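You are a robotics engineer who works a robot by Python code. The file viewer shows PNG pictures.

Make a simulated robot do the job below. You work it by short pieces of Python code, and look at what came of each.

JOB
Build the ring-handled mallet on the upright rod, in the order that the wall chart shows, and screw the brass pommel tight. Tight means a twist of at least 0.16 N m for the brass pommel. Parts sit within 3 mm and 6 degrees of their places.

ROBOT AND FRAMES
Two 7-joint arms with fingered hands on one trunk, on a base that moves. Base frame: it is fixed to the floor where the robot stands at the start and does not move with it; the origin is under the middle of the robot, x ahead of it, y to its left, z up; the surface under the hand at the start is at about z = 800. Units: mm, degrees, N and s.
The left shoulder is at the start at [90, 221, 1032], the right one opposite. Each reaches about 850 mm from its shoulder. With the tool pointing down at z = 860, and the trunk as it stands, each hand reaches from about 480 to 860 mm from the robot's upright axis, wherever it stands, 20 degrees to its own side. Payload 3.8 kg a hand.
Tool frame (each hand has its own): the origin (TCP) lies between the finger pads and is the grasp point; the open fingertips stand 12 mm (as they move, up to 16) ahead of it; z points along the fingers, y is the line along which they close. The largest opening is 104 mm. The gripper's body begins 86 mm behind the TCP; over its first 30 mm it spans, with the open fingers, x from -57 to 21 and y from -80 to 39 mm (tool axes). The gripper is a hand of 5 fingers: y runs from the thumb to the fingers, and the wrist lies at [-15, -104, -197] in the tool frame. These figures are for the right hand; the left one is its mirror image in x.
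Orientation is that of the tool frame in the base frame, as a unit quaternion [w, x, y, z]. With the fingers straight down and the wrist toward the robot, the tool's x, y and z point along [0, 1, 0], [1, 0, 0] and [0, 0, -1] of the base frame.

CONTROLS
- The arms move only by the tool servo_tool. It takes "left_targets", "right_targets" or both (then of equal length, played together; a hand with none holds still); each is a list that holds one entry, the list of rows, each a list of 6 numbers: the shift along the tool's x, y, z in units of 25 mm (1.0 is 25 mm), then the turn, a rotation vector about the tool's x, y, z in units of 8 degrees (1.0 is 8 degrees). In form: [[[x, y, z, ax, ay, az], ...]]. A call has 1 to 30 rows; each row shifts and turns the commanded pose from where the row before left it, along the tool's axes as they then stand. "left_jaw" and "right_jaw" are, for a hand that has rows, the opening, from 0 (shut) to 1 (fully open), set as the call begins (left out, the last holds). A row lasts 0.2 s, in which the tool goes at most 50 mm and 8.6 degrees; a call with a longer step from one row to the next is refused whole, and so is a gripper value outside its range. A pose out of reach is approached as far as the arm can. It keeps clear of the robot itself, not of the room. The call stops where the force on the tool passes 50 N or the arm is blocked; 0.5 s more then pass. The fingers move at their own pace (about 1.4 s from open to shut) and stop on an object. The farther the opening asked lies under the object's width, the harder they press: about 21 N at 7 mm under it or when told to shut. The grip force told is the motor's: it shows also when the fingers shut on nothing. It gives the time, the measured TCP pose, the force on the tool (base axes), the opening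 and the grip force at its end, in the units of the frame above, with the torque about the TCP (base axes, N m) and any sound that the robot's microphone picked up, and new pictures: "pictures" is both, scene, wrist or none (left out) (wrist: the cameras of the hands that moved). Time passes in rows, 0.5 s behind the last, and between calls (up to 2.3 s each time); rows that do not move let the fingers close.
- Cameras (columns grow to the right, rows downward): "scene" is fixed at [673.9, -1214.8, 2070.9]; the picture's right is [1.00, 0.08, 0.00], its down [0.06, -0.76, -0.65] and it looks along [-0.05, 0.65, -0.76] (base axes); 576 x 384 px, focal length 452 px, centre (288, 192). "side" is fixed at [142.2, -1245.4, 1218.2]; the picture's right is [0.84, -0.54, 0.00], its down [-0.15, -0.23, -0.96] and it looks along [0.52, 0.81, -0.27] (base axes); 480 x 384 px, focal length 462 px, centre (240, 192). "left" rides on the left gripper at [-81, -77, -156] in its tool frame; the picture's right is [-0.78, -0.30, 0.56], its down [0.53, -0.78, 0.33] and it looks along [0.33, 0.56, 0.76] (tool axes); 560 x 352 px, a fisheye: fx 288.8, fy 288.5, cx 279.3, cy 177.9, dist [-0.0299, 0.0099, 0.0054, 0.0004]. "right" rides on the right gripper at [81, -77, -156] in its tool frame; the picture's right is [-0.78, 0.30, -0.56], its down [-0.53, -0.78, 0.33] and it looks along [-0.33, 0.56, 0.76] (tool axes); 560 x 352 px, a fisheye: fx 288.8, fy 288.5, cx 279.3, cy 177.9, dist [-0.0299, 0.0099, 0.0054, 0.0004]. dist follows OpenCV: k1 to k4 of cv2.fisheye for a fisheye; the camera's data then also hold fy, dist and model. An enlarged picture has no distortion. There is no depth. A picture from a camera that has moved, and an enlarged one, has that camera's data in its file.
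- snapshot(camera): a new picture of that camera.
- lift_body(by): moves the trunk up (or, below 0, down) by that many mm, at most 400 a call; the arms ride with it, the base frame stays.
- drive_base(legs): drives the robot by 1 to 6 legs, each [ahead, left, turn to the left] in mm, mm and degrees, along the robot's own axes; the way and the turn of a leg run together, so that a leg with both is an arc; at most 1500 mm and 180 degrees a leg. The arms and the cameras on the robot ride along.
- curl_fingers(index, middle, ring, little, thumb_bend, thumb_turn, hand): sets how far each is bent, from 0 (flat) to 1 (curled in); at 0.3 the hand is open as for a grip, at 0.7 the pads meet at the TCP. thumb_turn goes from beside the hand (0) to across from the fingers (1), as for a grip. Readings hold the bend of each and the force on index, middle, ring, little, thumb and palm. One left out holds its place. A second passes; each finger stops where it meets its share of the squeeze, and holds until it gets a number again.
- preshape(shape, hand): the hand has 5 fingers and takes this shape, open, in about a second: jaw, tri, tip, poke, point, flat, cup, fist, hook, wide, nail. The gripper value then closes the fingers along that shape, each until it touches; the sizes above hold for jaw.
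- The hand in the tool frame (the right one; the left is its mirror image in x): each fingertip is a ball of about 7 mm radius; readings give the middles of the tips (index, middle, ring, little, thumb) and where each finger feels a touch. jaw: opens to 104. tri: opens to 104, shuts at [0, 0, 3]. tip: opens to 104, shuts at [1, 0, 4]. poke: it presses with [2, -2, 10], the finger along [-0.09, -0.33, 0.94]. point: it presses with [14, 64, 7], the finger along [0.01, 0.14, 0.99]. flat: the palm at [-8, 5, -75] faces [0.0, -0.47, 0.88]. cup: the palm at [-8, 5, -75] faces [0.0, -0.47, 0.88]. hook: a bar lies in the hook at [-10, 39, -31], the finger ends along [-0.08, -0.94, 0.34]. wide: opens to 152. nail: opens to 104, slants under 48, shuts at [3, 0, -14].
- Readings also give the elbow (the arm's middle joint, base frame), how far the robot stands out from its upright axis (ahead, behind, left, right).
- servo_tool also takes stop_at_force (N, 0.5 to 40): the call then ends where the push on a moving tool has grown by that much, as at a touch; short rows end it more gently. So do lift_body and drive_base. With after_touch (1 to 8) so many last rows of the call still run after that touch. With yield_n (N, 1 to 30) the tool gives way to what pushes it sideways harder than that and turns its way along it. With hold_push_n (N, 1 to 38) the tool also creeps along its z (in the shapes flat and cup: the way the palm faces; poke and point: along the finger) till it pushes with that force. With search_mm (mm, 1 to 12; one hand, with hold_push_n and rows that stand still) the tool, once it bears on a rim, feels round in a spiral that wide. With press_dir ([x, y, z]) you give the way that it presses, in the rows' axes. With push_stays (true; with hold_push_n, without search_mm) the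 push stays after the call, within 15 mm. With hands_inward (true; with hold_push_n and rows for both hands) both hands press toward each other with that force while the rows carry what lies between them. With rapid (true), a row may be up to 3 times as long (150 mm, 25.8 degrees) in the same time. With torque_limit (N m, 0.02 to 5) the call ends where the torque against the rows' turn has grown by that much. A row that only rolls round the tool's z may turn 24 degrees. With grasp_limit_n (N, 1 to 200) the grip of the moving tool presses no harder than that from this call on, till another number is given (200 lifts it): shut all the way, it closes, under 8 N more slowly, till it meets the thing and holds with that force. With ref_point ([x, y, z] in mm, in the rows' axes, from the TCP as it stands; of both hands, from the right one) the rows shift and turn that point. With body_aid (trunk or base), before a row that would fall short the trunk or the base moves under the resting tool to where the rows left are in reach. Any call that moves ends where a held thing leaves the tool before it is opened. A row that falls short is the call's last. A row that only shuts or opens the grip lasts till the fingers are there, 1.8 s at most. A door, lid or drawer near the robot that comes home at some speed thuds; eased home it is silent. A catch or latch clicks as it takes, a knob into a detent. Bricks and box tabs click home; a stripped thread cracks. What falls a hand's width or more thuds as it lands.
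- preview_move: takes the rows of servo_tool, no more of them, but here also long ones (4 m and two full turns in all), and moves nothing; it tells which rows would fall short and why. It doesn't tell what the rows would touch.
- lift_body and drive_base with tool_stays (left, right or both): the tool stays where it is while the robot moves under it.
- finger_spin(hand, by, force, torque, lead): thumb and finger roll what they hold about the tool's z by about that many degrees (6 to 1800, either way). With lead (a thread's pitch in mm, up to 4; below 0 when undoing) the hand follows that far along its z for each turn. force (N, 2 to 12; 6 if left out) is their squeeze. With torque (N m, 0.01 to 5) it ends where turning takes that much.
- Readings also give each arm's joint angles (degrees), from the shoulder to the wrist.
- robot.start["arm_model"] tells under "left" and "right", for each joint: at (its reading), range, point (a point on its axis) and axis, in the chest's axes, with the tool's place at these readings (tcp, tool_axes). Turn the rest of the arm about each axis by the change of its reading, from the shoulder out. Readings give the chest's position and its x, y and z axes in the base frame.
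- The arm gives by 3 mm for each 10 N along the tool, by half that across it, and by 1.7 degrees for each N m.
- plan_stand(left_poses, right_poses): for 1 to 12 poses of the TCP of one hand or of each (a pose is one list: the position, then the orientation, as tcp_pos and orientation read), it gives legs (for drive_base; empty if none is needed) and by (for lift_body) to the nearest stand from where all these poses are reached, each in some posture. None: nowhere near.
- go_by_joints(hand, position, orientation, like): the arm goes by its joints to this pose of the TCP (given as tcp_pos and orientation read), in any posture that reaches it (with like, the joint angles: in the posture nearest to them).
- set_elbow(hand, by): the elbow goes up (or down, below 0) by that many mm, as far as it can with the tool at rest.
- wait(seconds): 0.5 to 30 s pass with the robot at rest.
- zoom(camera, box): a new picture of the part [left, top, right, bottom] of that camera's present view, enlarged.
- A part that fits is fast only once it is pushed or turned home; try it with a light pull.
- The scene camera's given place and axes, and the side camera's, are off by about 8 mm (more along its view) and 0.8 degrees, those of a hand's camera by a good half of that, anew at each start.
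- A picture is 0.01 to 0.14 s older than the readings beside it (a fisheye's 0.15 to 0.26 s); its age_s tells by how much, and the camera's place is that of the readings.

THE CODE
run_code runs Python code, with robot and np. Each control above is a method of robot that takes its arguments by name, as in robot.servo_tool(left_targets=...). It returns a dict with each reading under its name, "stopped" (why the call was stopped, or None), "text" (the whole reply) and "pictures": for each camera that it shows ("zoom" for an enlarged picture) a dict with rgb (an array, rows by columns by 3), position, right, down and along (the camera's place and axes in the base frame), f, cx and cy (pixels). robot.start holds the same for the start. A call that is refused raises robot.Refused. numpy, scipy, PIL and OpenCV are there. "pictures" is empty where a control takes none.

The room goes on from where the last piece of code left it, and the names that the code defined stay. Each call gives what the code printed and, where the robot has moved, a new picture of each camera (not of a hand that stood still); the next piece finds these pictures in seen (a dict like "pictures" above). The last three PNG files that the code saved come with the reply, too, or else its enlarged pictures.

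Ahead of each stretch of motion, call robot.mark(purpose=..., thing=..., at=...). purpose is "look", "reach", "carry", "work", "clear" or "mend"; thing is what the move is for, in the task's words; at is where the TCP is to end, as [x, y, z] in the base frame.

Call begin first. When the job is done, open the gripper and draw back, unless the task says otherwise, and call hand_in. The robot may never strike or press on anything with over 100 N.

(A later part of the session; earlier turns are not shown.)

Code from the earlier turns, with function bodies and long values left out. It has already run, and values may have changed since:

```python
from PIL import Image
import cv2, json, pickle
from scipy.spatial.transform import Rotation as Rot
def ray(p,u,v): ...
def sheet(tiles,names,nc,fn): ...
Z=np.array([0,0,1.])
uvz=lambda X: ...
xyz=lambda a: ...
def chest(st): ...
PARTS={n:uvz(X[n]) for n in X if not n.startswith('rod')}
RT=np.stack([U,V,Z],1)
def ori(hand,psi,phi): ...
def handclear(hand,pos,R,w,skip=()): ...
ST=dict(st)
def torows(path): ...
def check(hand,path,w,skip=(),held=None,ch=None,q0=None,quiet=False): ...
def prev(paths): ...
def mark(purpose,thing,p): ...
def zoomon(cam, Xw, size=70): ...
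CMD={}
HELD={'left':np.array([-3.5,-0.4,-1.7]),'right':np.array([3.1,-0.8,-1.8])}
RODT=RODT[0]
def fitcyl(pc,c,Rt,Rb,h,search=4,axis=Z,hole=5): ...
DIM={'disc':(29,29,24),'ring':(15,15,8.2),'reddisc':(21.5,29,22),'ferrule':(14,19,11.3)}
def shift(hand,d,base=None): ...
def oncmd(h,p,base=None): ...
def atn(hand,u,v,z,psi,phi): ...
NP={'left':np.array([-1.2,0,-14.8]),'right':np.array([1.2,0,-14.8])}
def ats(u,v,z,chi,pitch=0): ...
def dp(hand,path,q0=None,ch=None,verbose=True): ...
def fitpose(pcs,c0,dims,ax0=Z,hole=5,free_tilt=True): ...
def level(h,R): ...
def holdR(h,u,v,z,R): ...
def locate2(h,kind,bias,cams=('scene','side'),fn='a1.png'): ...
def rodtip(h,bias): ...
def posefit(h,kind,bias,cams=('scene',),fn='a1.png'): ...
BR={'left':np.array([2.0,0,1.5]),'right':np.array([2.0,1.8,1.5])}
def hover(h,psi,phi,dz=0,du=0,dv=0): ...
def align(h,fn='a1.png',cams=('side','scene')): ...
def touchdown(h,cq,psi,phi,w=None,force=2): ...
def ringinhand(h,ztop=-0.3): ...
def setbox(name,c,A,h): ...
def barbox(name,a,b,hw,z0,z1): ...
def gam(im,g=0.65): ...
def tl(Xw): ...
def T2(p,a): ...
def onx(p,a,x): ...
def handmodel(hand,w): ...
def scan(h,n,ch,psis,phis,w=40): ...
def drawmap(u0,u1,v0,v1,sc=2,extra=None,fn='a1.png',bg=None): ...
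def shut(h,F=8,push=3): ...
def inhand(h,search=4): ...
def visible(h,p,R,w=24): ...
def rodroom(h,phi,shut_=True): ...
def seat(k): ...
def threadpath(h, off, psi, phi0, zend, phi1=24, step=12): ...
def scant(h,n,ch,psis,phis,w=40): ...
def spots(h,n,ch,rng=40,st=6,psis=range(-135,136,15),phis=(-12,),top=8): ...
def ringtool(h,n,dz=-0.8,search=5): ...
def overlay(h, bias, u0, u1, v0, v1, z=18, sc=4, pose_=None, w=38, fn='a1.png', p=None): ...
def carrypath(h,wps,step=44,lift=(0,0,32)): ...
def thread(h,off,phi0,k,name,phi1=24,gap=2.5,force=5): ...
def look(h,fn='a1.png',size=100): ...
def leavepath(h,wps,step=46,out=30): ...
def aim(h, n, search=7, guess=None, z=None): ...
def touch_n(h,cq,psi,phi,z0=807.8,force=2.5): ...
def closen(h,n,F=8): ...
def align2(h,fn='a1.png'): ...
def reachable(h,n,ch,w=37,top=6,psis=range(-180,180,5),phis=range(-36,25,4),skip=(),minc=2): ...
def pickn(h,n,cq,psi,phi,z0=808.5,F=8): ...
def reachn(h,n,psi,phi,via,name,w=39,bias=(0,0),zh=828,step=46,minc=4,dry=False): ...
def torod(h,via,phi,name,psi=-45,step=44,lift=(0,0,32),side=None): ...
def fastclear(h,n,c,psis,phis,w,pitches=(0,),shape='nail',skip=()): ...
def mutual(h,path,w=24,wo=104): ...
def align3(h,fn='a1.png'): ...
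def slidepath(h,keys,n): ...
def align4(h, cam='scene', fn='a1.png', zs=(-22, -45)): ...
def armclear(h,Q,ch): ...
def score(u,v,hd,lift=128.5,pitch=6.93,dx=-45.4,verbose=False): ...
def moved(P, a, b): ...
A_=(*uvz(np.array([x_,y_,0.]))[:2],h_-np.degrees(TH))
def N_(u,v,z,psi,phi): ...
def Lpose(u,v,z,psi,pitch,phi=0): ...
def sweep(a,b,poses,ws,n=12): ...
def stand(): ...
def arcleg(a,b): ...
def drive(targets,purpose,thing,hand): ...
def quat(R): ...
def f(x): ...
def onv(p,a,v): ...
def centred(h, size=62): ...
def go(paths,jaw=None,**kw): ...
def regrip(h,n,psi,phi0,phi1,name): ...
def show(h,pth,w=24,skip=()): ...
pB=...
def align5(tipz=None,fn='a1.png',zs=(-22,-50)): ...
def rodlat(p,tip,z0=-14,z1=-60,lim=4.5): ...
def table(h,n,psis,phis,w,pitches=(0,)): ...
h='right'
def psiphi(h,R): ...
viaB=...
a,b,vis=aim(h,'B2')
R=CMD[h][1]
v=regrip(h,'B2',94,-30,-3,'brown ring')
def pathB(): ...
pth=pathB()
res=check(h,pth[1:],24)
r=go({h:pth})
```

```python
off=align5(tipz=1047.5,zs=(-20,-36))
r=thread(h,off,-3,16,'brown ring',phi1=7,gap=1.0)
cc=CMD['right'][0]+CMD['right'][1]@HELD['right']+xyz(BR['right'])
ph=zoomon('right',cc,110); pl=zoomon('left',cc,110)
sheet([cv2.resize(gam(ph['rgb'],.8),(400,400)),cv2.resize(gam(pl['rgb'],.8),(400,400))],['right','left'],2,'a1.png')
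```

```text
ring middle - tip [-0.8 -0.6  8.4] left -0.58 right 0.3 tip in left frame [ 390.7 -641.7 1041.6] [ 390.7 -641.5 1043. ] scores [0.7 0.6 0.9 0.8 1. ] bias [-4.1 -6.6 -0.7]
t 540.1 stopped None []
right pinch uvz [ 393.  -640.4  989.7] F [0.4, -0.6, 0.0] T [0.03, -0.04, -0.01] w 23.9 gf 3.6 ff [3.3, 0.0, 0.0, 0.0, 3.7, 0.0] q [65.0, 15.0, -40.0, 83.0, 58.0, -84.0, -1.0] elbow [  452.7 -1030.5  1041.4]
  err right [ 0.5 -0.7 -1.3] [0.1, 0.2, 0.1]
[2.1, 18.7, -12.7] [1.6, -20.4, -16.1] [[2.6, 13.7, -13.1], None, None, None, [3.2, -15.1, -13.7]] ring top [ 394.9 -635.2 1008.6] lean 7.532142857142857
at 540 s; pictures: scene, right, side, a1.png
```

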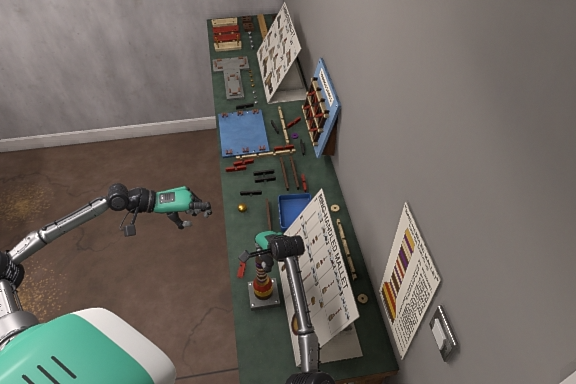

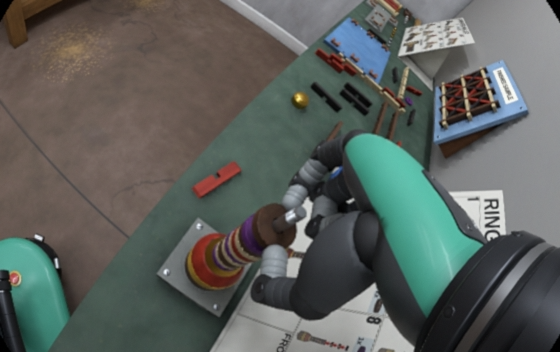

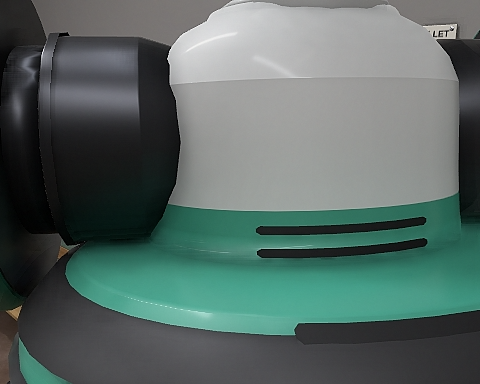

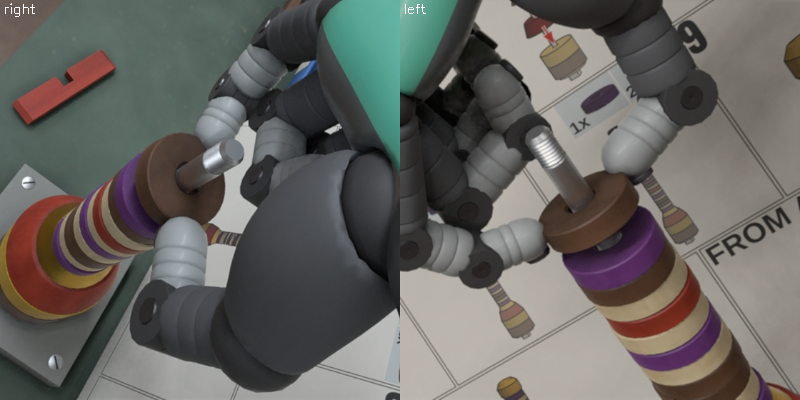

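```python
pl=zoomon('left',xyz([390.7,-641.6,1020]),100)
def onrangeL(pl,uv):
    o,d=ray(pl,*uv); dh=np.array([d[0],d[1],0]); t=((RODT-o)@dh)/(dh@dh); return uvz(o+t*d)
cuv,s1,v1=fitcyl(pl,xyz([390.7,-641.6,1016]),15,15,8.2,6); print('held',onrangeL(pl,cuv),s1)
cuv2,s2,v2=fitcyl(pl,xyz([390.7,-641.6,1001]),15,15,8.2,3); print('stack',onrangeL(pl,cuv2),s2)
tuv,st_,vt=fitcyl(pl,xyz([390.7,-641.6,1047.5]),3.0,4,2,3,hole=2.9); print('tip',onrangeL(pl,tuv),st_)
sheet([v1,v2,vt],['held','stack','tip'],3,'a1.png')
cq=PARTS['C1'][:2]+np.array([1.3,2])
wps=viaB+[atn(h,672,-900,860,106,-30),atn(h,686,-850,840,115,-32),atn(h,690,-770,836,116,-32),atn(h,cq[0],cq[1],828,116,-32)]
pth=leavepath(h,wps,step=46); print([np.round(uvz(p+R@NP[h])).tolist() for p,R in pth])
res=check(h,pth[2:],37,skip=('C1',)); dp(h,pth); r=prev({h:pth})
print([handclear(h,p,R,37,('C1',)) for p,R in pth])
```

```text
held [ 390.7 -641.1 1015.7] 0.4875894570178426
stack [ 390.7 -641.  1000. ] 0.6790726734216392
tip [ 390.7 -641.4 1047.6] 0.8240699782054871
[[397.0, -636.0, 1010.0], [397.0, -636.0, 1010.0], [415.0, -633.0, 1017.0], [432.0, -655.0, 1032.0], [444.0, -695.0, 1050.0], [465.0, -732.0, 1066.0], [487.0, -769.0, 1083.0], [511.0, -805.0, 1094.0], [537.0, -843.0, 1099.0], [563.0, -880.0, 1104.0], [596.0, -906.0, 1092.0], [631.0, -929.0, 1074.0], [643.0, -935.0, 1036.0], [648.0, -935.0, 990.0], [652.0, -934.0, 945.0], [660.0, -921.0, 911.0], [668.0, -908.0, 878.0], [677.0, -882.0, 853.0], [686.0, -840.0, 840.0], [689.0, -795.0, 837.0], [691.0, -749.0, 833.0], [692.0, -717.0, 830.0], [693.0, -704.0, 828.0]]
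right 20 rows {'hand': ((6.4, 'curl', 'chart'), 20), 'arm': (23, 'board', 20), 'margin': [29, 26, 22, 18, 16, 16, 15, 17, 20, 25, 29, 30, 34, 39, 47, 58, 62, 55, 50, 48], 'q': [53.0, 25.0, -27.0, 54.0, 59.0, -50.0, -78.0]}
cost 3245 max step 12 min margin 12 min|q6| 56 end [50, 16, -8, 54, 45, -57, -85]
preview: every row is in reach
right fingertips at the last pose, as now bent (base frame): [[830.0, -502.0, 825.0], [834.0, -528.0, 866.0], [843.0, -523.0, 882.0], [849.0, -519.0, 892.0], [855.0, -533.0, 826.0]]
[(-1.1, 'tip', 'stack'), (-1.1, 'tip', 'stack'), (12.5, 'tip', 'stack'), (26.2, 'tip', 'rod'), (37.1, 'idx', 'rod'), (76.8, 'idx', 'rod'), (73.2, 'curl', 'board'), (64.1, 'curl', 'board'), (56.4, 'curl', 'board'), (45.3, 'tip', 'board'), (19.3, 'tip', 'board'), (28.3, 'idx', 'board'), (25.3, 'idx', 'board'), (21.0, 'idx', 'board'), (31.8, 'curl', 'chart'), (29.7, 'curl', 'chart'), (25.5, 'curl', 'chart'), (19.5, 'curl', 'chart'), (12.4, 'curl', 'chart'), (10.1, 'curl', 'chart'), (8.2, 'curl', 'chart'), (6.9, 'curl', 'chart'), (6.4, 'curl', 'chart')]
at 540 s; pictures: scene, side, a1.png
```

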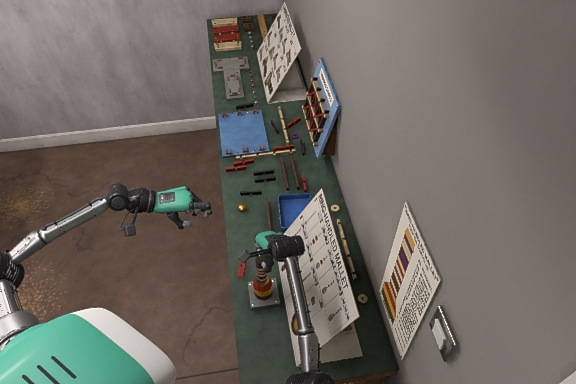

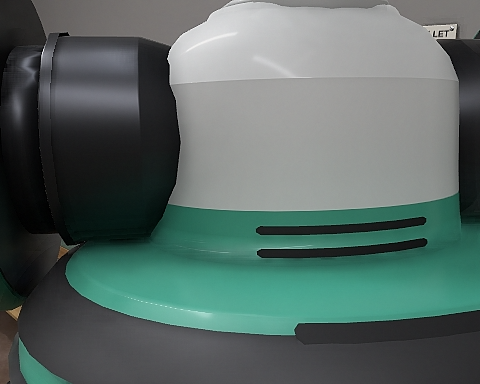

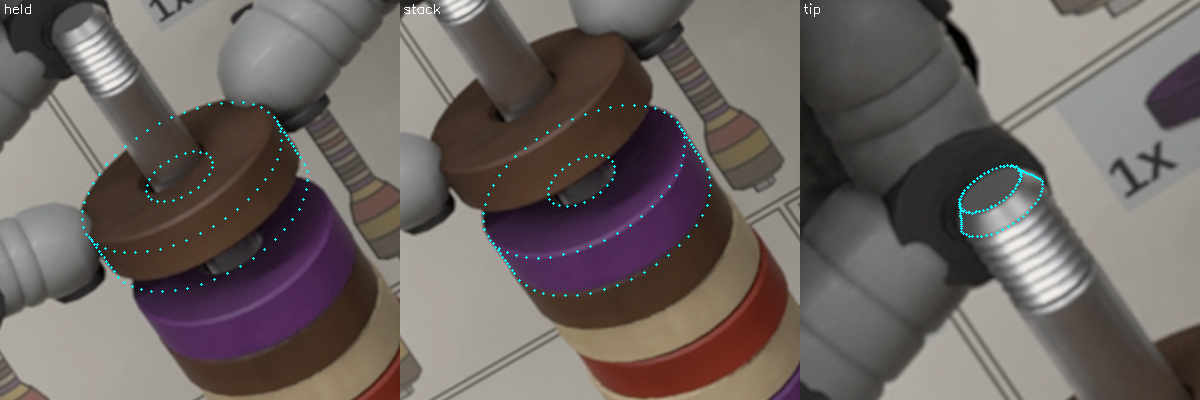

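```python
p2=[CMD[h],shift(h,[0,0,-6.5])]; mark('carry','brown ring',p2[-1][0]); r=go({h:p2},stop_at_force=4)
pth=leavepath(h,wps,step=46); res=check(h,pth[2:],37,skip=('C1',)); r=prev({h:pth}); assert 'every row' in r['text'] and res['hand'][0][0]>4
mark('reach','cream ring',pth[-1][0]); r=go({h:pth},{h:37}); assert r['stopped'] is None
a,b,vis=aim(h,'C1'); pl=zoomon('left',xyz([390.7,-641.8,1010]),110)
sheet([cv2.resize(vis,(400,400)),cv2.resize(gam(pl['rgb'],.8),(400,400))],['right','left'],2,'a1.png')
```

```text
t 540.9 stopped None []
right pinch uvz [ 394.7 -642.6  985.2] F [0.4, -0.7, 3.4] T [-0.02, -0.03, -0.03] w 24.7 gf 6.6 ff [6.3, 0.1, 0.0, 0.0, 5.5, 0.1] q [64.0, 15.0, -40.0, 83.0, 58.0, -83.0, -1.0] elbow [  452.1 -1033.   1036.1]
  err right [ 2.2 -2.9  0.7] [0.22, 0.2, 0.21]
right 20 rows {'hand': ((6.4, 'curl', 'chart'), 20), 'arm': (23, 'board', 20), 'margin': [29, 26, 22, 18, 17, 16, 15, 17, 20, 25, 30, 30, 34, 39, 47, 58, 62, 55, 50, 48], 'q': [53.0, 25.0, -27.0, 54.0, 59.0, -50.0, -78.0]}
preview: every row is in reach
right fingertips at the last pose, as now bent (base frame): [[829.0, -503.0, 825.0], [835.0, -529.0, 866.0], [844.0, -523.0, 881.0], [850.0, -519.0, 892.0], [855.0, -533.0, 826.0]]
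Traceback (most recent call last):
  File "code224", line 3, in <module>
    mark('reach','cream ring',pth[-1][0]); r=go({h:pth},{h:37}); assert r['stopped'] is None
                                             ~~^^^^^^^^^^^^^^^^
  File "code197", line 7, in go
    r=upd(robot.servo_tool(**a,**kw)); brief(r,tuple(paths))
          ~~~~~~~~~~~~~~~~^^^^^^^^^^
Refused: row 16 steps farther than a row can; nothing moved
at 541 s; pictures: scene, right, side
```

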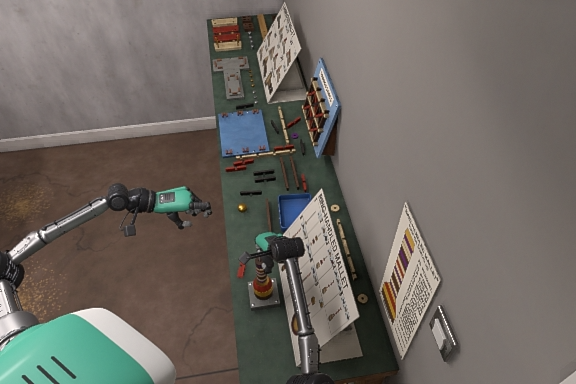

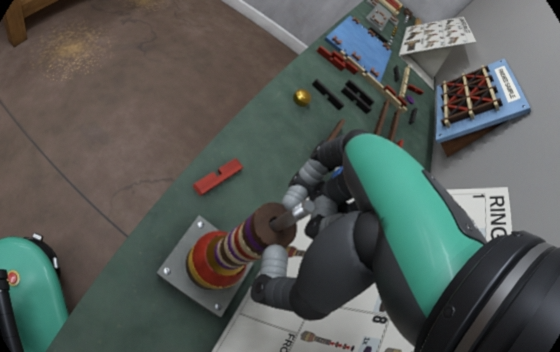

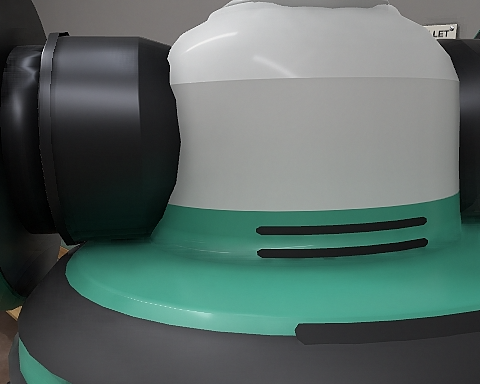

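```python
def rowsz(pth): 
    a=np.array(torows(pth)); return np.linalg.norm(a[:,:3],axis=1).max()*25,np.linalg.norm(a[:,3:],axis=1).max()*8
print(rowsz(pth))
for st_ in (45,44,43,42,41,40):
    pth=leavepath(h,wps,step=st_)
    if rowsz(pth)[0]<49.5 and rowsz(pth)[1]<8.5: break
print(st_,rowsz(pth),len(pth))
res=check(h,pth[2:],37,skip=('C1',)); r=prev({h:pth}); assert 'every row' in r['text'] and res['hand'][0][0]>4
mark('reach','cream ring',pth[-1][0]); r=go({h:pth},{h:37}); assert r['stopped'] is None
a,b,vis=aim(h,'C1'); pl=zoomon('left',xyz([390.7,-641.8,1010]),110)
sheet([cv2.resize(vis,(400,400)),cv2.resize(gam(pl['rgb'],.8),(400,400))],['right','left'],2,'a1.png')
```

```text
(np.float64(46.04771204257084), np.float64(8.688115062636555))
45 (np.float64(43.77939291106094), np.float64(8.254402768306758)) 24
right 21 rows {'hand': ((6.4, 'curl', 'chart'), 21), 'arm': (23, 'board', 21), 'margin': [30, 26, 23, 19, 18, 17, 16, 17, 20, 24, 30, 29, 31, 35, 40, 49, 59, 62, 54, 50, 48], 'q': [53.0, 25.0, -27.0, 54.0, 59.0, -50.0, -78.0]}
preview: every row is in reach
right fingertips at the last pose, as now bent (base frame): [[829.0, -503.0, 825.0], [835.0, -529.0, 866.0], [844.0, -522.0, 880.0], [850.0, -519.0, 892.0], [855.0, -533.0, 826.0]]
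t 546.9 stopped None []
right pinch uvz [ 699.3 -702.8  810.6] F [0.0, 0.8, 0.0] T [-0.01, -0.01, -0.01] w 36.7 gf 0.1 ff [0.1, 0.0, 0.0, 0.1, 0.0, 0.1] q [51.0, 26.0, -26.0, 56.0, 59.0, -50.0, -77.0] elbow [  466.5 -1107.    994.8]
  err right [ 0.4 -0.3 -2.7] [-0.05, 0.1, -0.16]
aim right C1 free [ 690.6 -707.4  808.4] at assumed height [ 689.3 -709.2  809.9] scores [0.5 0.5 0.5 0.5 0.5 0.5 0.5]
at 547 s; pictures: scene, right, side, a1.png
```

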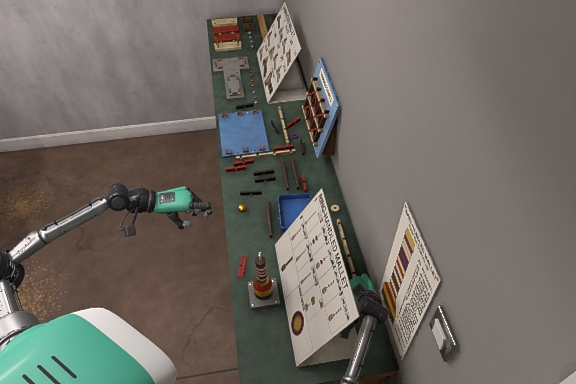

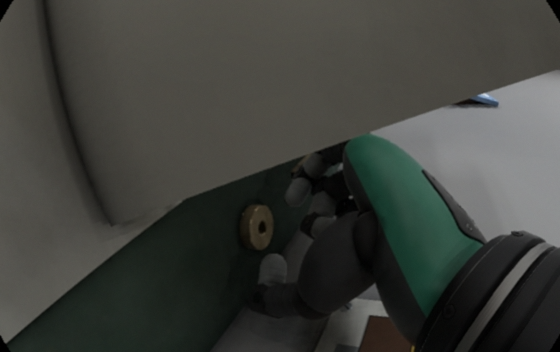

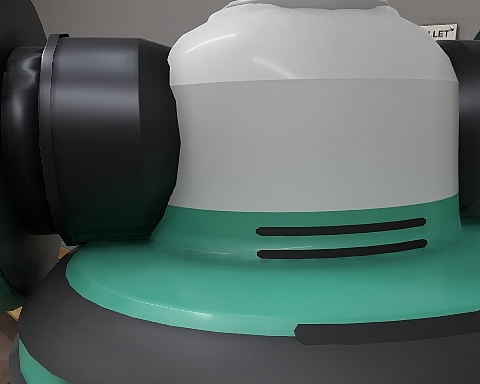

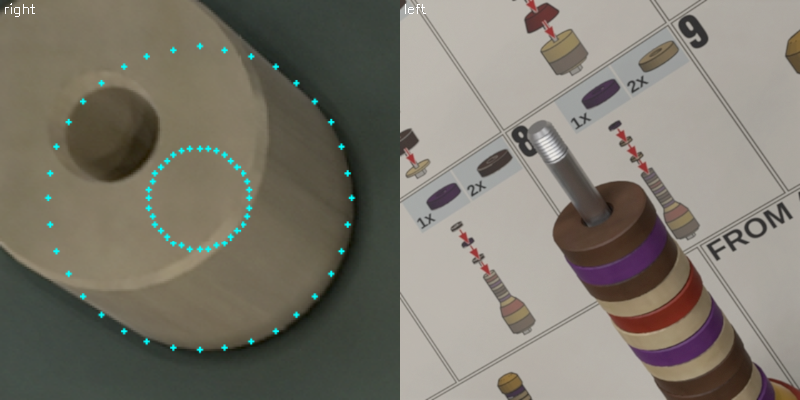

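```python
a,b,vis=aim(h,'C1',search=3,guess=xyz([695,-701,811]))
p=oncmd(h,zoomon(h,xyz([693,-703,809]),62)); c2,ax,sc_,tl_=fitpose([p],xyz(a),DIM['ring']); print(uvz(c2),sc_,np.degrees(ax@RT)[:2], uvz(p['position']))
sheet([cv2.resize(vis,(400,400)),tl_[0]],['top','cyl'],2,'a1.png')
```

```text
aim right C1 free [ 693.6 -702.9  811.8] at assumed height [ 694.3 -701.9  811. ] scores [0.4 0.8 0.8 0.8 0.7 0.6 0.6]
[ 695.1 -701.2  810.5] [0.81] [-1.1 -0.7] [ 597.1 -834.   909.5]
at 547 s; pictures: a1.png
```

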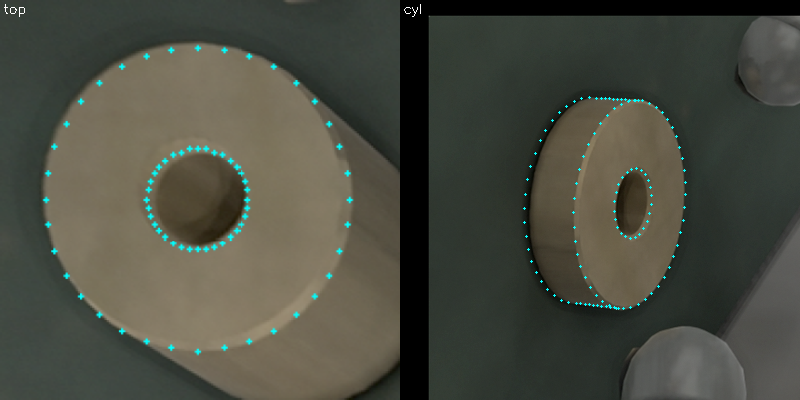

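```python
cq=np.array([693.7,-702.8]); mark('reach','cream ring',atn(h,cq[0],cq[1],810,116,-32)[0])
r=touch_n(h,cq,116,-32,810); tch=r.get(h+'_touch') or [None]*5; zc=uvz(CMD[h][0]+CMD[h][1]@NP[h])[2]
assert r['stopped'] is not None and abs(zc-810)<4 and all(t is None for t in tch[1:4]), 'touch not as expected'
dx,ex,v=centred(h); Image.fromarray(v).save('a1.png')
c0=uvz(CMD[h][0]+CMD[h][1]@NP[h]); keys=[(0,0,116,-32),(-3,-60,115,-32),(-5,-140,112,-31),(-16,-176,104,-31),(663.5-c0[0],-901.5-c0[1],94,-30)]
pth=slidepath(h,keys,14); res=check(h,pth,26,skip=('C1',)); print([handclear(h,p,R,26,('C1','table')) for p,R in pth]); r=prev({h:pth})
```

```text
t 548.9 stopped stopped in row 8 (right hand): the force on the tool changed by as much as was asked; the commanded pose now lies on the row's line, as far along as the tool got []
right pinch uvz [ 701.4 -700.2  793.1] F [-0.1, 0.4, 2.1] T [-0.01, 0.04, 0.0] w 36.7 gf 0.0 ff [1.6, 0.0, 0.0, 0.0, 0.0, 0.1] q [52.0, 25.0, -26.0, 53.0, 60.0, -48.0, -81.0] elbow [  466.1 -1103.    995.5]
  err right [1.3 1.4 4.3] [0.06, -0.03, 0.34]
NP cmd [ 693.7 -702.8  807.8] [[5.9, 22.0, -5.1], None, None, None, None]
in hand [  1.6  -0.5 -13.4] 0.76 | free fit [  1.2  -0.3 -12.9] tilt vs assumed (tool x,y) [ 0.8 -0.1] [0.79]
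off along x -0.7 along y 0.1
right 14 rows {'hand': ((1.5, 'idx', 'table'), 1), 'arm': (32, 'board', 1), 'margin': [47, 50, 52, 54, 56, 57, 58, 60, 61, 58, 53, 49, 44, 42], 'q': [8.0, 37.0, 1.0, 102.0, 39.0, -55.0, -46.0]}
[(6.5, 'curl', 'chart'), (6.8, 'curl', 'chart'), (7.5, 'curl', 'chart'), (8.2, 'curl', 'chart'), (8.9, 'curl', 'chart'), (9.2, 'curl', 'chart'), (9.2, 'palm', 'strut-794'), (9.5, 'curl', 'chart'), (9.6, 'curl', 'chart'), (9.8, 'curl', 'chart'), (12.2, 'curl', 'chart'), (13.2, 'idx', 'foot'), (11.3, 'idx', 'foot'), (8.1, 'idx', 'foot'), (6.5, 'idx', 'foot')]
preview: every row is in reach
right fingertips at the last pose, as now bent (base frame): [[855.0, -691.0, 807.0], [857.0, -722.0, 841.0], [868.0, -722.0, 857.0], [874.0, -721.0, 868.0], [872.0, -740.0, 809.0]]
at 549 s; pictures: scene, right, side, a1.png
```

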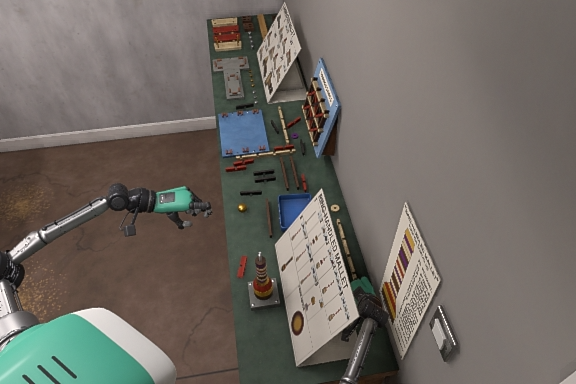

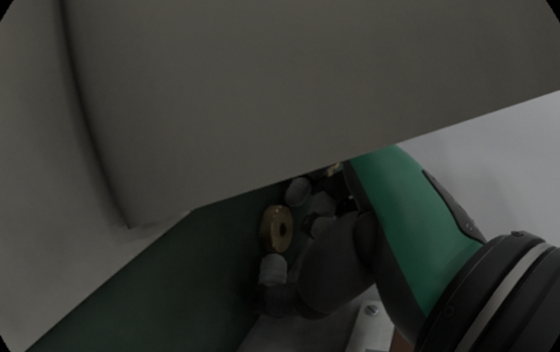

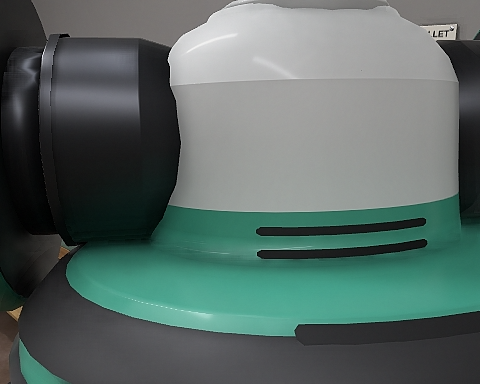

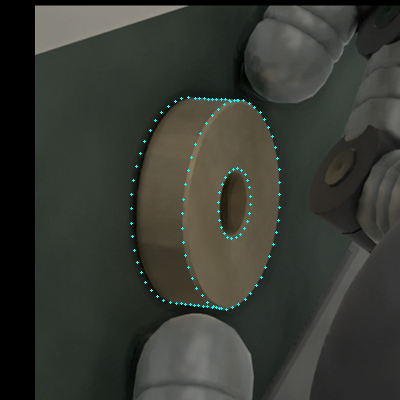

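```python
r=shut(h,3.5,2); assert 22<r[h+'_gripper_width']<28
R=CMD[h][1]; mark('carry','cream ring',pth[-1][0])
r=go({h:pth},hold_push_n=2,press_dir=[float(a) for a in R.T@(-Z)]); print(r.get(h+'_touch'))
dx,ex,v=centred(h); Image.fromarray(v).save('a1.png'); print(uvz(CMD[h][0]+CMD[h][1]@NP[h]))
```

```text
t 550.3 stopped None []
right pinch uvz [ 701.1 -702.4  793.9] F [-0.7, 0.7, 0.7] T [0.01, -0.01, 0.02] w 26.4 gf 3.1 ff [3.4, 0.1, 0.1, 0.0, 2.9, 0.0] q [51.0, 25.0, -26.0, 53.0, 60.0, -48.0, -81.0] elbow [  463.6 -1100.1   994.8]
moved [-0.2 -2.2  0.8] [2.0, 18.9, -13.5] [1.8, -22.3, -15.1] [[2.6, 14.1, -11.7], None, None, None, [2.4, -14.7, -15.5]]
t 553.5 stopped None []
right pinch uvz [ 672.8 -905.2  792.7] F [0.8, 0.1, 1.9] T [0.02, 0.03, 0.0] w 26.5 gf 2.7 ff [4.4, 0.0, 0.0, 0.0, 2.7, 0.0] q [6.0, 48.0, -6.0, 103.0, 43.0, -48.0, -37.0] elbow [  439.2 -1308.7   970.1]
  err right [ 2.  -0.8  0. ] [0.42, 0.03, 0.25]
[[3.1, 15.5, -10.5], None, None, None, [3.7, -15.0, -15.4]]
in hand [  1.7  -0.5 -13.5] 0.74 | free fit [-5.1  7.9  0.1] tilt vs assumed (tool x,y) [ 1.8 -3.5] [0.57]
off along x -0.6 along y 0.1
[ 663.5 -901.5  807.8]
at 554 s; pictures: scene, right, side, a1.png
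```

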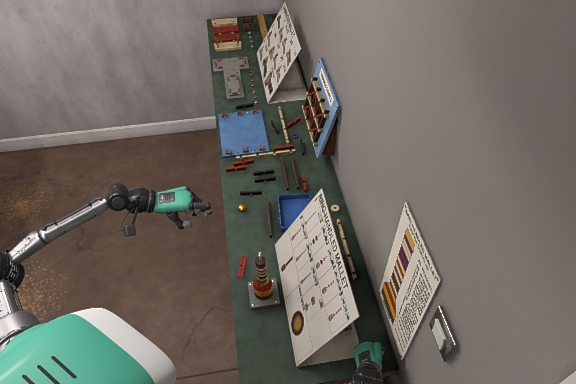

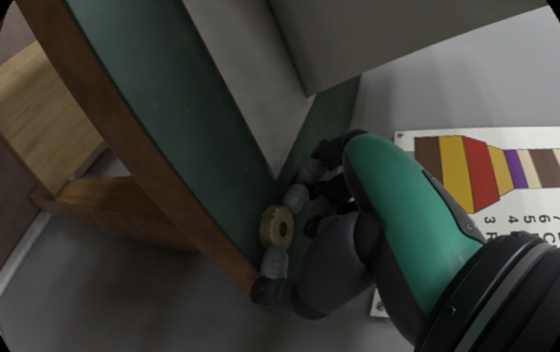

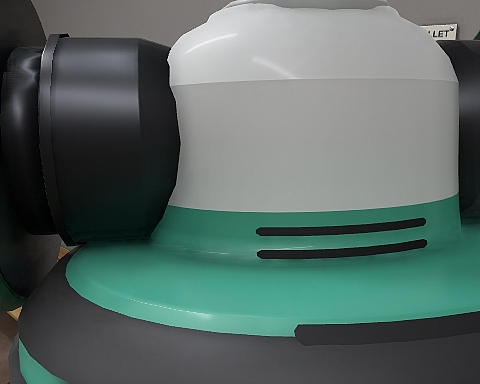

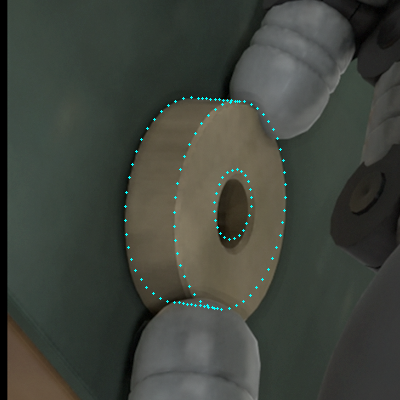

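```python
v=regrip(h,'C1',94,-30,-3,'cream ring'); Image.fromarray(v).save('a1.png'); print(HELD[h],uvz(CMD[h][0]+CMD[h][1]@NP[h]))
```

```text
t 556.0 stopped stopped in row 9 (right hand): the force on the tool changed by as much as was asked; the commanded pose now lies on the row's line, as far along as the tool got []
right pinch uvz [ 665.2 -905.4  789. ] F [0.5, 0.5, 0.8] T [0.03, 0.0, 0.01] w 35.2 gf 0.0 ff [1.0, 0.0, 0.0, 0.0, 0.0, 0.0] q [22.0, 47.0, -8.0, 85.0, 70.0, -66.0, -45.0] elbow [  461.5 -1263.3   982.8]
  err right [ 2.5 -0.4  3.3] [0.08, -0.14, 0.1]
[[5.0, 20.6, -5.6], None, None, None, None] [ 663.5 -901.5  807.4]
in hand [  2.3  -1.1 -13.2] 0.96 | free fit [  0.9   0.5 -10.9] tilt vs assumed (tool x,y) [ 1.9 -0.9] [0.78]
off along x 0.4 along y -0.5
t 557.7 stopped None []
right pinch uvz [ 664.9 -905.9  789.1] F [0.2, -1.4, 3.7] T [0.04, 0.05, 0.0] w 24.5 gf 8.3 ff [9.7, 0.1, 0.0, 0.0, 8.5, 0.0] q [22.0, 47.0, -8.0, 85.0, 71.0, -66.0, -45.0] elbow [  467.3 -1264.2   980.8]
moved [-0.3 -0.5  0.1] [2.4, 18.9, -14.5] [2.1, -21.5, -14.9] [[2.2, 14.3, -10.3], None, None, None, [1.6, -15.4, -12.2]]
in hand [  2.4  -0.2 -13.2] 0.9 | free fit [  1.4   1.  -11.7] tilt vs assumed (tool x,y) [ 2.1 -0. ] [0.67]
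[  2.4  -0.2 -13.2] [ 663.5 -901.5  807.4]
at 558 s; pictures: scene, right, side, a1.png
```

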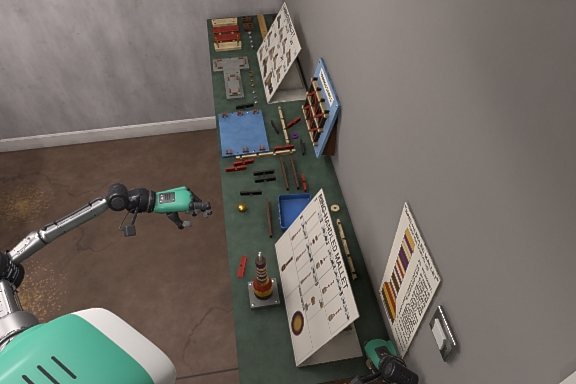

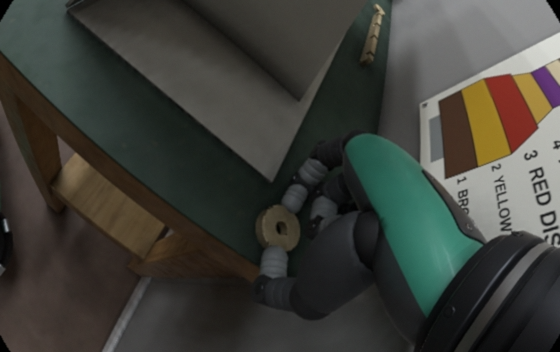

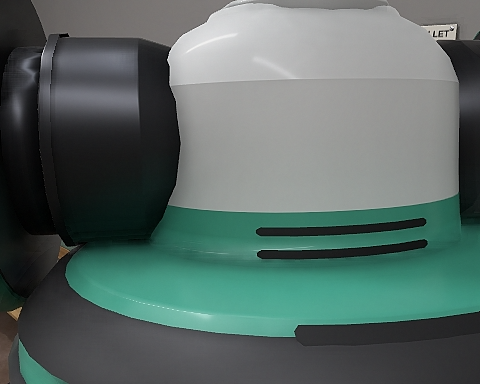

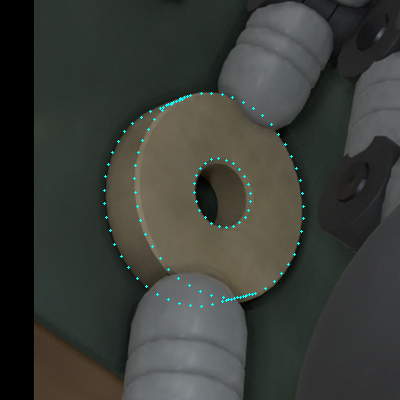

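```python
BR['right']=np.array([-3.8,-6.4,0.0])
pth=pathB(); res=check(h,pth[1:],24); r=prev({h:pth}); print(rowsz(pth))
assert 'every row' in r['text'] and res['hand'][0][0]>5
mark('carry','cream ring',pth[-1][0]); r=go({h:pth}); print(r.get(h+'_touch'))
off=align5(tipz=1047.5,zs=(-20,-33))
```

```text
right 20 rows {'hand': ((11.5, 'tip', 'rod'), 20), 'arm': (28, 'wall', 1), 'margin': [46, 46, 46, 44, 39, 35, 30, 23, 16, 12, 13, 12, 12, 12, 13, 14, 17, 22, 24, 25], 'q': [70.0, 12.0, -39.0, 85.0, 50.0, -90.0, -2.0]}
preview: every row is in reach
right fingertips at the last pose, as now bent (base frame): [[528.0, -509.0, 1057.0], [546.0, -526.0, 1100.0], [562.0, -522.0, 1107.0], [572.0, -518.0, 1114.0], [546.0, -545.0, 1058.0]]
(np.float64(44.489206846751024), np.float64(8.142124542061776))
t 562.4 stopped None []
right pinch uvz [ 394.5 -639.2 1039.7] F [-0.6, 0.3, -0.5] T [0.04, -0.02, 0.02] w 23.5 gf 7.9 ff [6.7, 0.1, 0.0, 0.0, 6.7, 0.1] q [72.0, 15.0, -43.0, 87.0, 54.0, -88.0, 1.0] elbow [  462.1 -1016.9  1068.2]
  err right [ 0.3 -0.3 -1.4] [0.05, -0.05, 0.29]
[[2.0, 14.0, -12.4], None, None, None, [1.7, -14.4, -13.4]]
ring middle - tip [ 1.4 -0.  12.2] left -0.04 right -1.1 tip in left frame [ 390.7 -641.5 1047.4] [ 390.7 -641.6 1043. ] scores [0.7 0.8 0.8 0.9 1. ] bias [-2.4 -6.4  1.2]
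at 562 s; pictures: scene, right, side, a1.png
```

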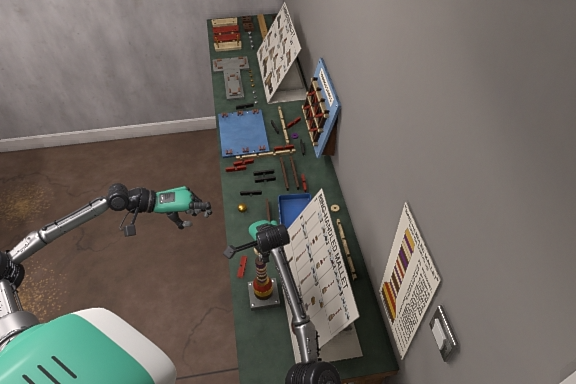

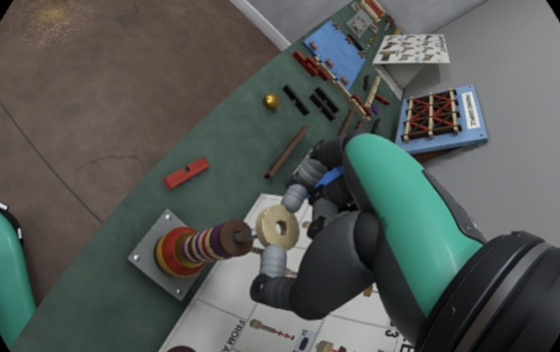

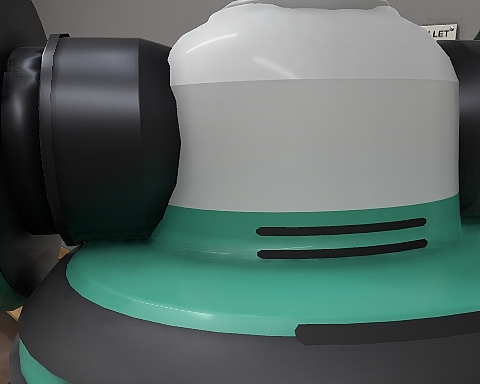

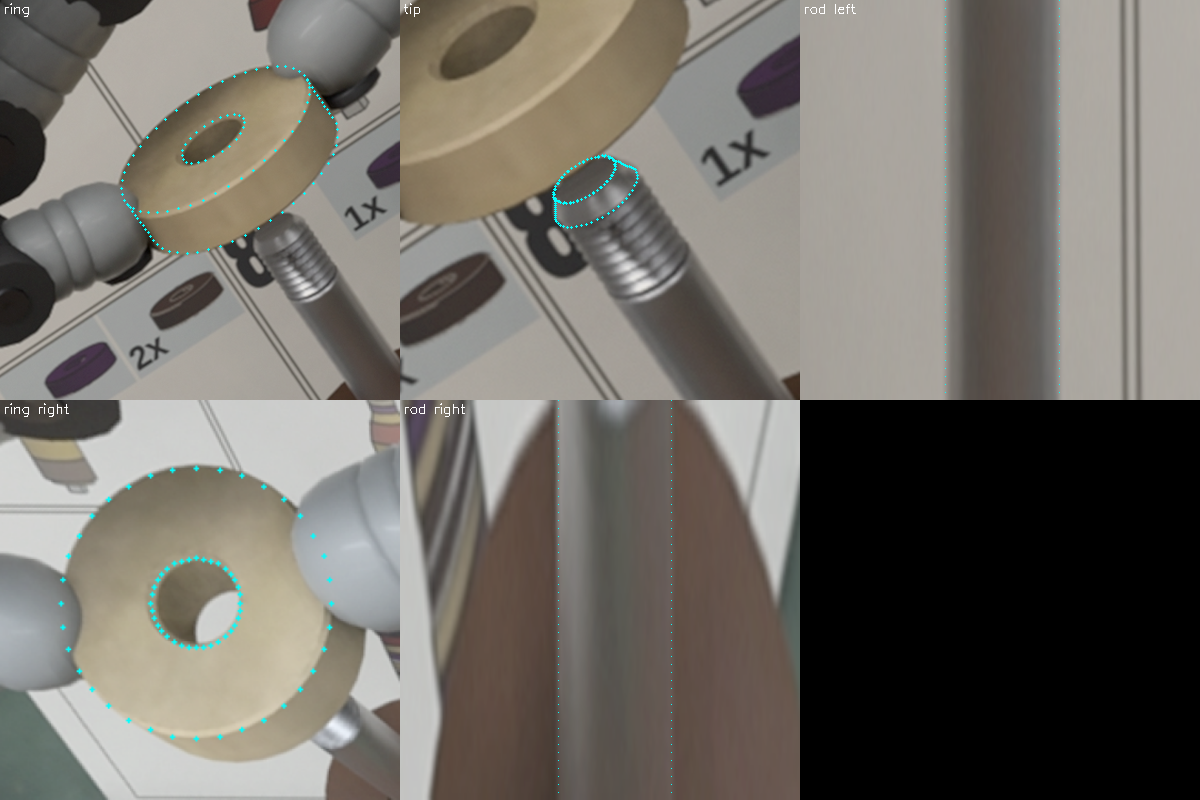

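```python
r=thread(h,off,-3,17,'cream ring',phi1=6,gap=-1.5)
cc=CMD['right'][0]+CMD['right'][1]@HELD['right']+xyz(BR['right'])
ph=zoomon('right',cc,110); pl=zoomon('left',cc,110)
sheet([cv2.resize(gam(ph['rgb'],.8),(400,400)),cv2.resize(gam(pl['rgb'],.8),(400,400))],['right','left'],2,'a1.png')
print(stand())
```

```text
t 564.9 stopped None []
right pinch uvz [ 390.4 -641.2  993.1] F [0.8, 0.4, 1.8] T [0.02, 0.0, 0.01] w 23.6 gf 8.3 ff [7.5, 0.0, 0.0, 0.0, 8.1, 0.1] q [66.0, 15.0, -40.0, 84.0, 58.0, -84.0, -0.0] elbow [  455.  -1029.9  1041.9]
  err right [ 0.6 -1.8 -1.9] [0.19, -0.09, -0.04]
[3.5, 18.2, -13.1] [3.8, -20.3, -15.2] [[2.0, 14.6, -11.9], None, None, None, [2.9, -15.3, -11.9]] ring top [ 393.2 -635.4 1012.5] lean 7.471428571428573
(43.74714137772032, -1096.9483705358598, 52.099999999999994)
at 565 s; pictures: scene, right, side, a1.png
```

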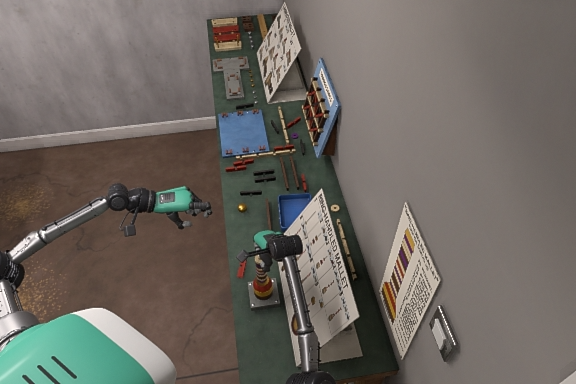

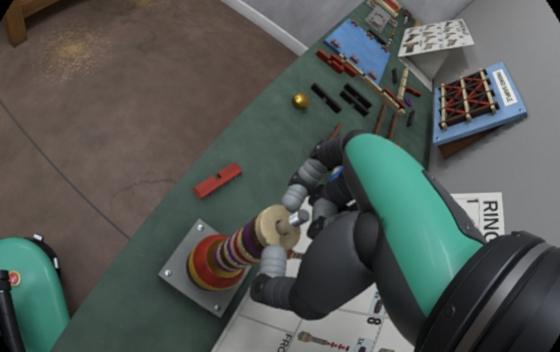

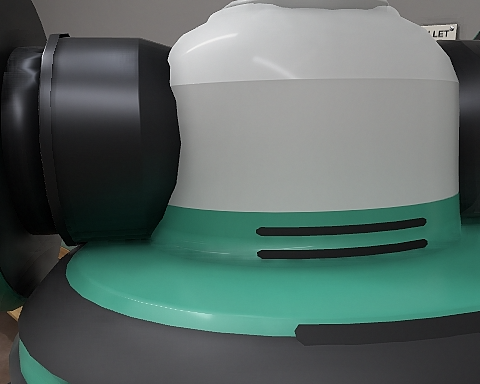

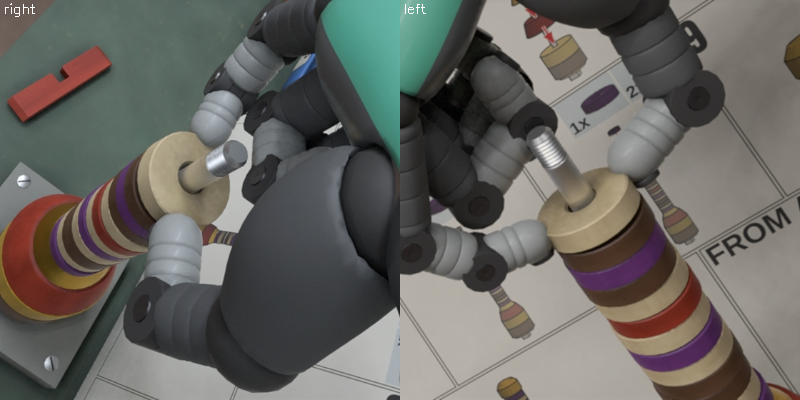

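```python
bc=xyz([335.1,-525.7,806])
pr=zoomon('right',bc,110); ps=zoomon('scene',bc,110)
print(uvz(pr['position']))
sheet([cv2.resize(gam(pr['rgb'],.7),(600,600)),cv2.resize(gam(ps['rgb'],.7),(900,600))[:,150:750]],['right','scene'],2,'a1.png')
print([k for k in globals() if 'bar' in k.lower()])
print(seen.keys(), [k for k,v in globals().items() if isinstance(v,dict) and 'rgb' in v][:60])
```

```text
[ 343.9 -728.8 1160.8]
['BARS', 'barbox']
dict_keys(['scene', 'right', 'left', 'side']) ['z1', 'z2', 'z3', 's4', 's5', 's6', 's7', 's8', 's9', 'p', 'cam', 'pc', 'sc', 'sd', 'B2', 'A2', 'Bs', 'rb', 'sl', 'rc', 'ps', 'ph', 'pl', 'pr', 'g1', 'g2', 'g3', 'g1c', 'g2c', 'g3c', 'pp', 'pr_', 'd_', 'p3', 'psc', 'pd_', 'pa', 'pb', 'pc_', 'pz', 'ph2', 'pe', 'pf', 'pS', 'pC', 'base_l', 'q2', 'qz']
at 565 s; pictures: a1.png
```

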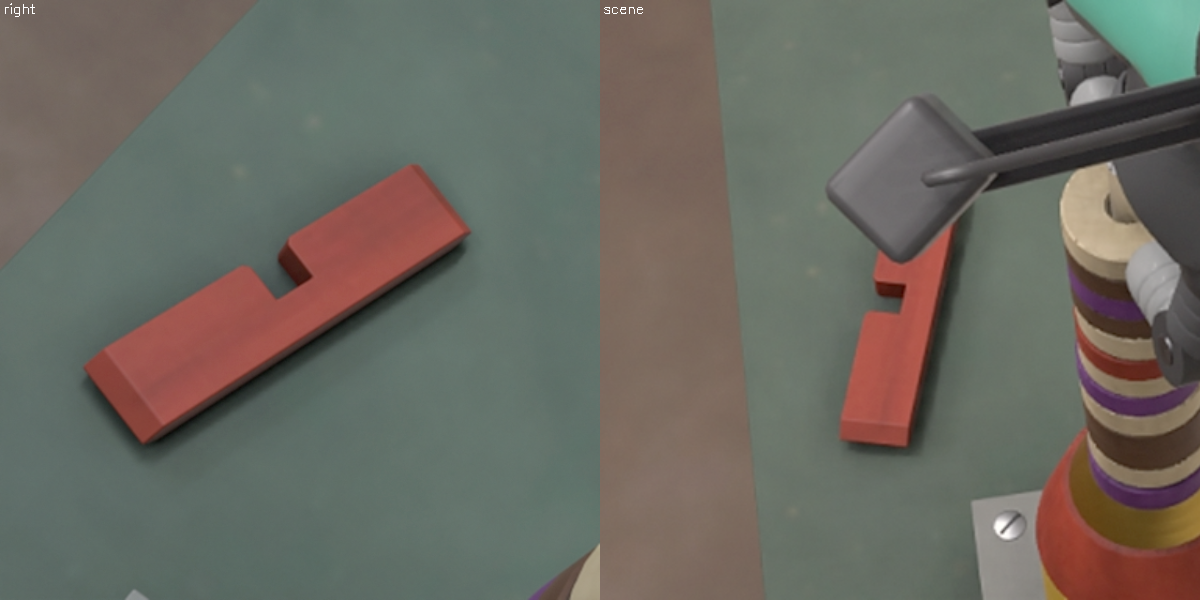

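```python
print(np.array(robot.start['arm_model']['right']['range']).tolist())
SB=stand(); chB=chest(ST); chA=moved(chB,SB,A_)
def barframe(psi,tau,rho=0):
    # columns a, n, m in the base frame
    R=ori('left',psi,0); F=np.stack([R[:,0],R[:,1],-R[:,2]],1)
    return F@Rot.from_euler('y',rho,degrees=True).as_matrix()@Rot.from_euler('x',tau,degrees=True).as_matrix()
F=barframe(-15,40); print(np.round(F.T@RT,2), np.linalg.det(F))
```

```text
[[-66.0, 170.0], [-23.0, 147.0], [-147.0, 147.0], [2.0, 144.0], [-164.0, 164.0], [-115.0, 115.0], [-172.0, 172.0]]
[[ 0.3  1.   0. ]
 [ 0.7 -0.2  0.6]
 [-0.6  0.2  0.8]] -0.9999999999999999
at 565 s; pictures: none, as the robot has not moved
```

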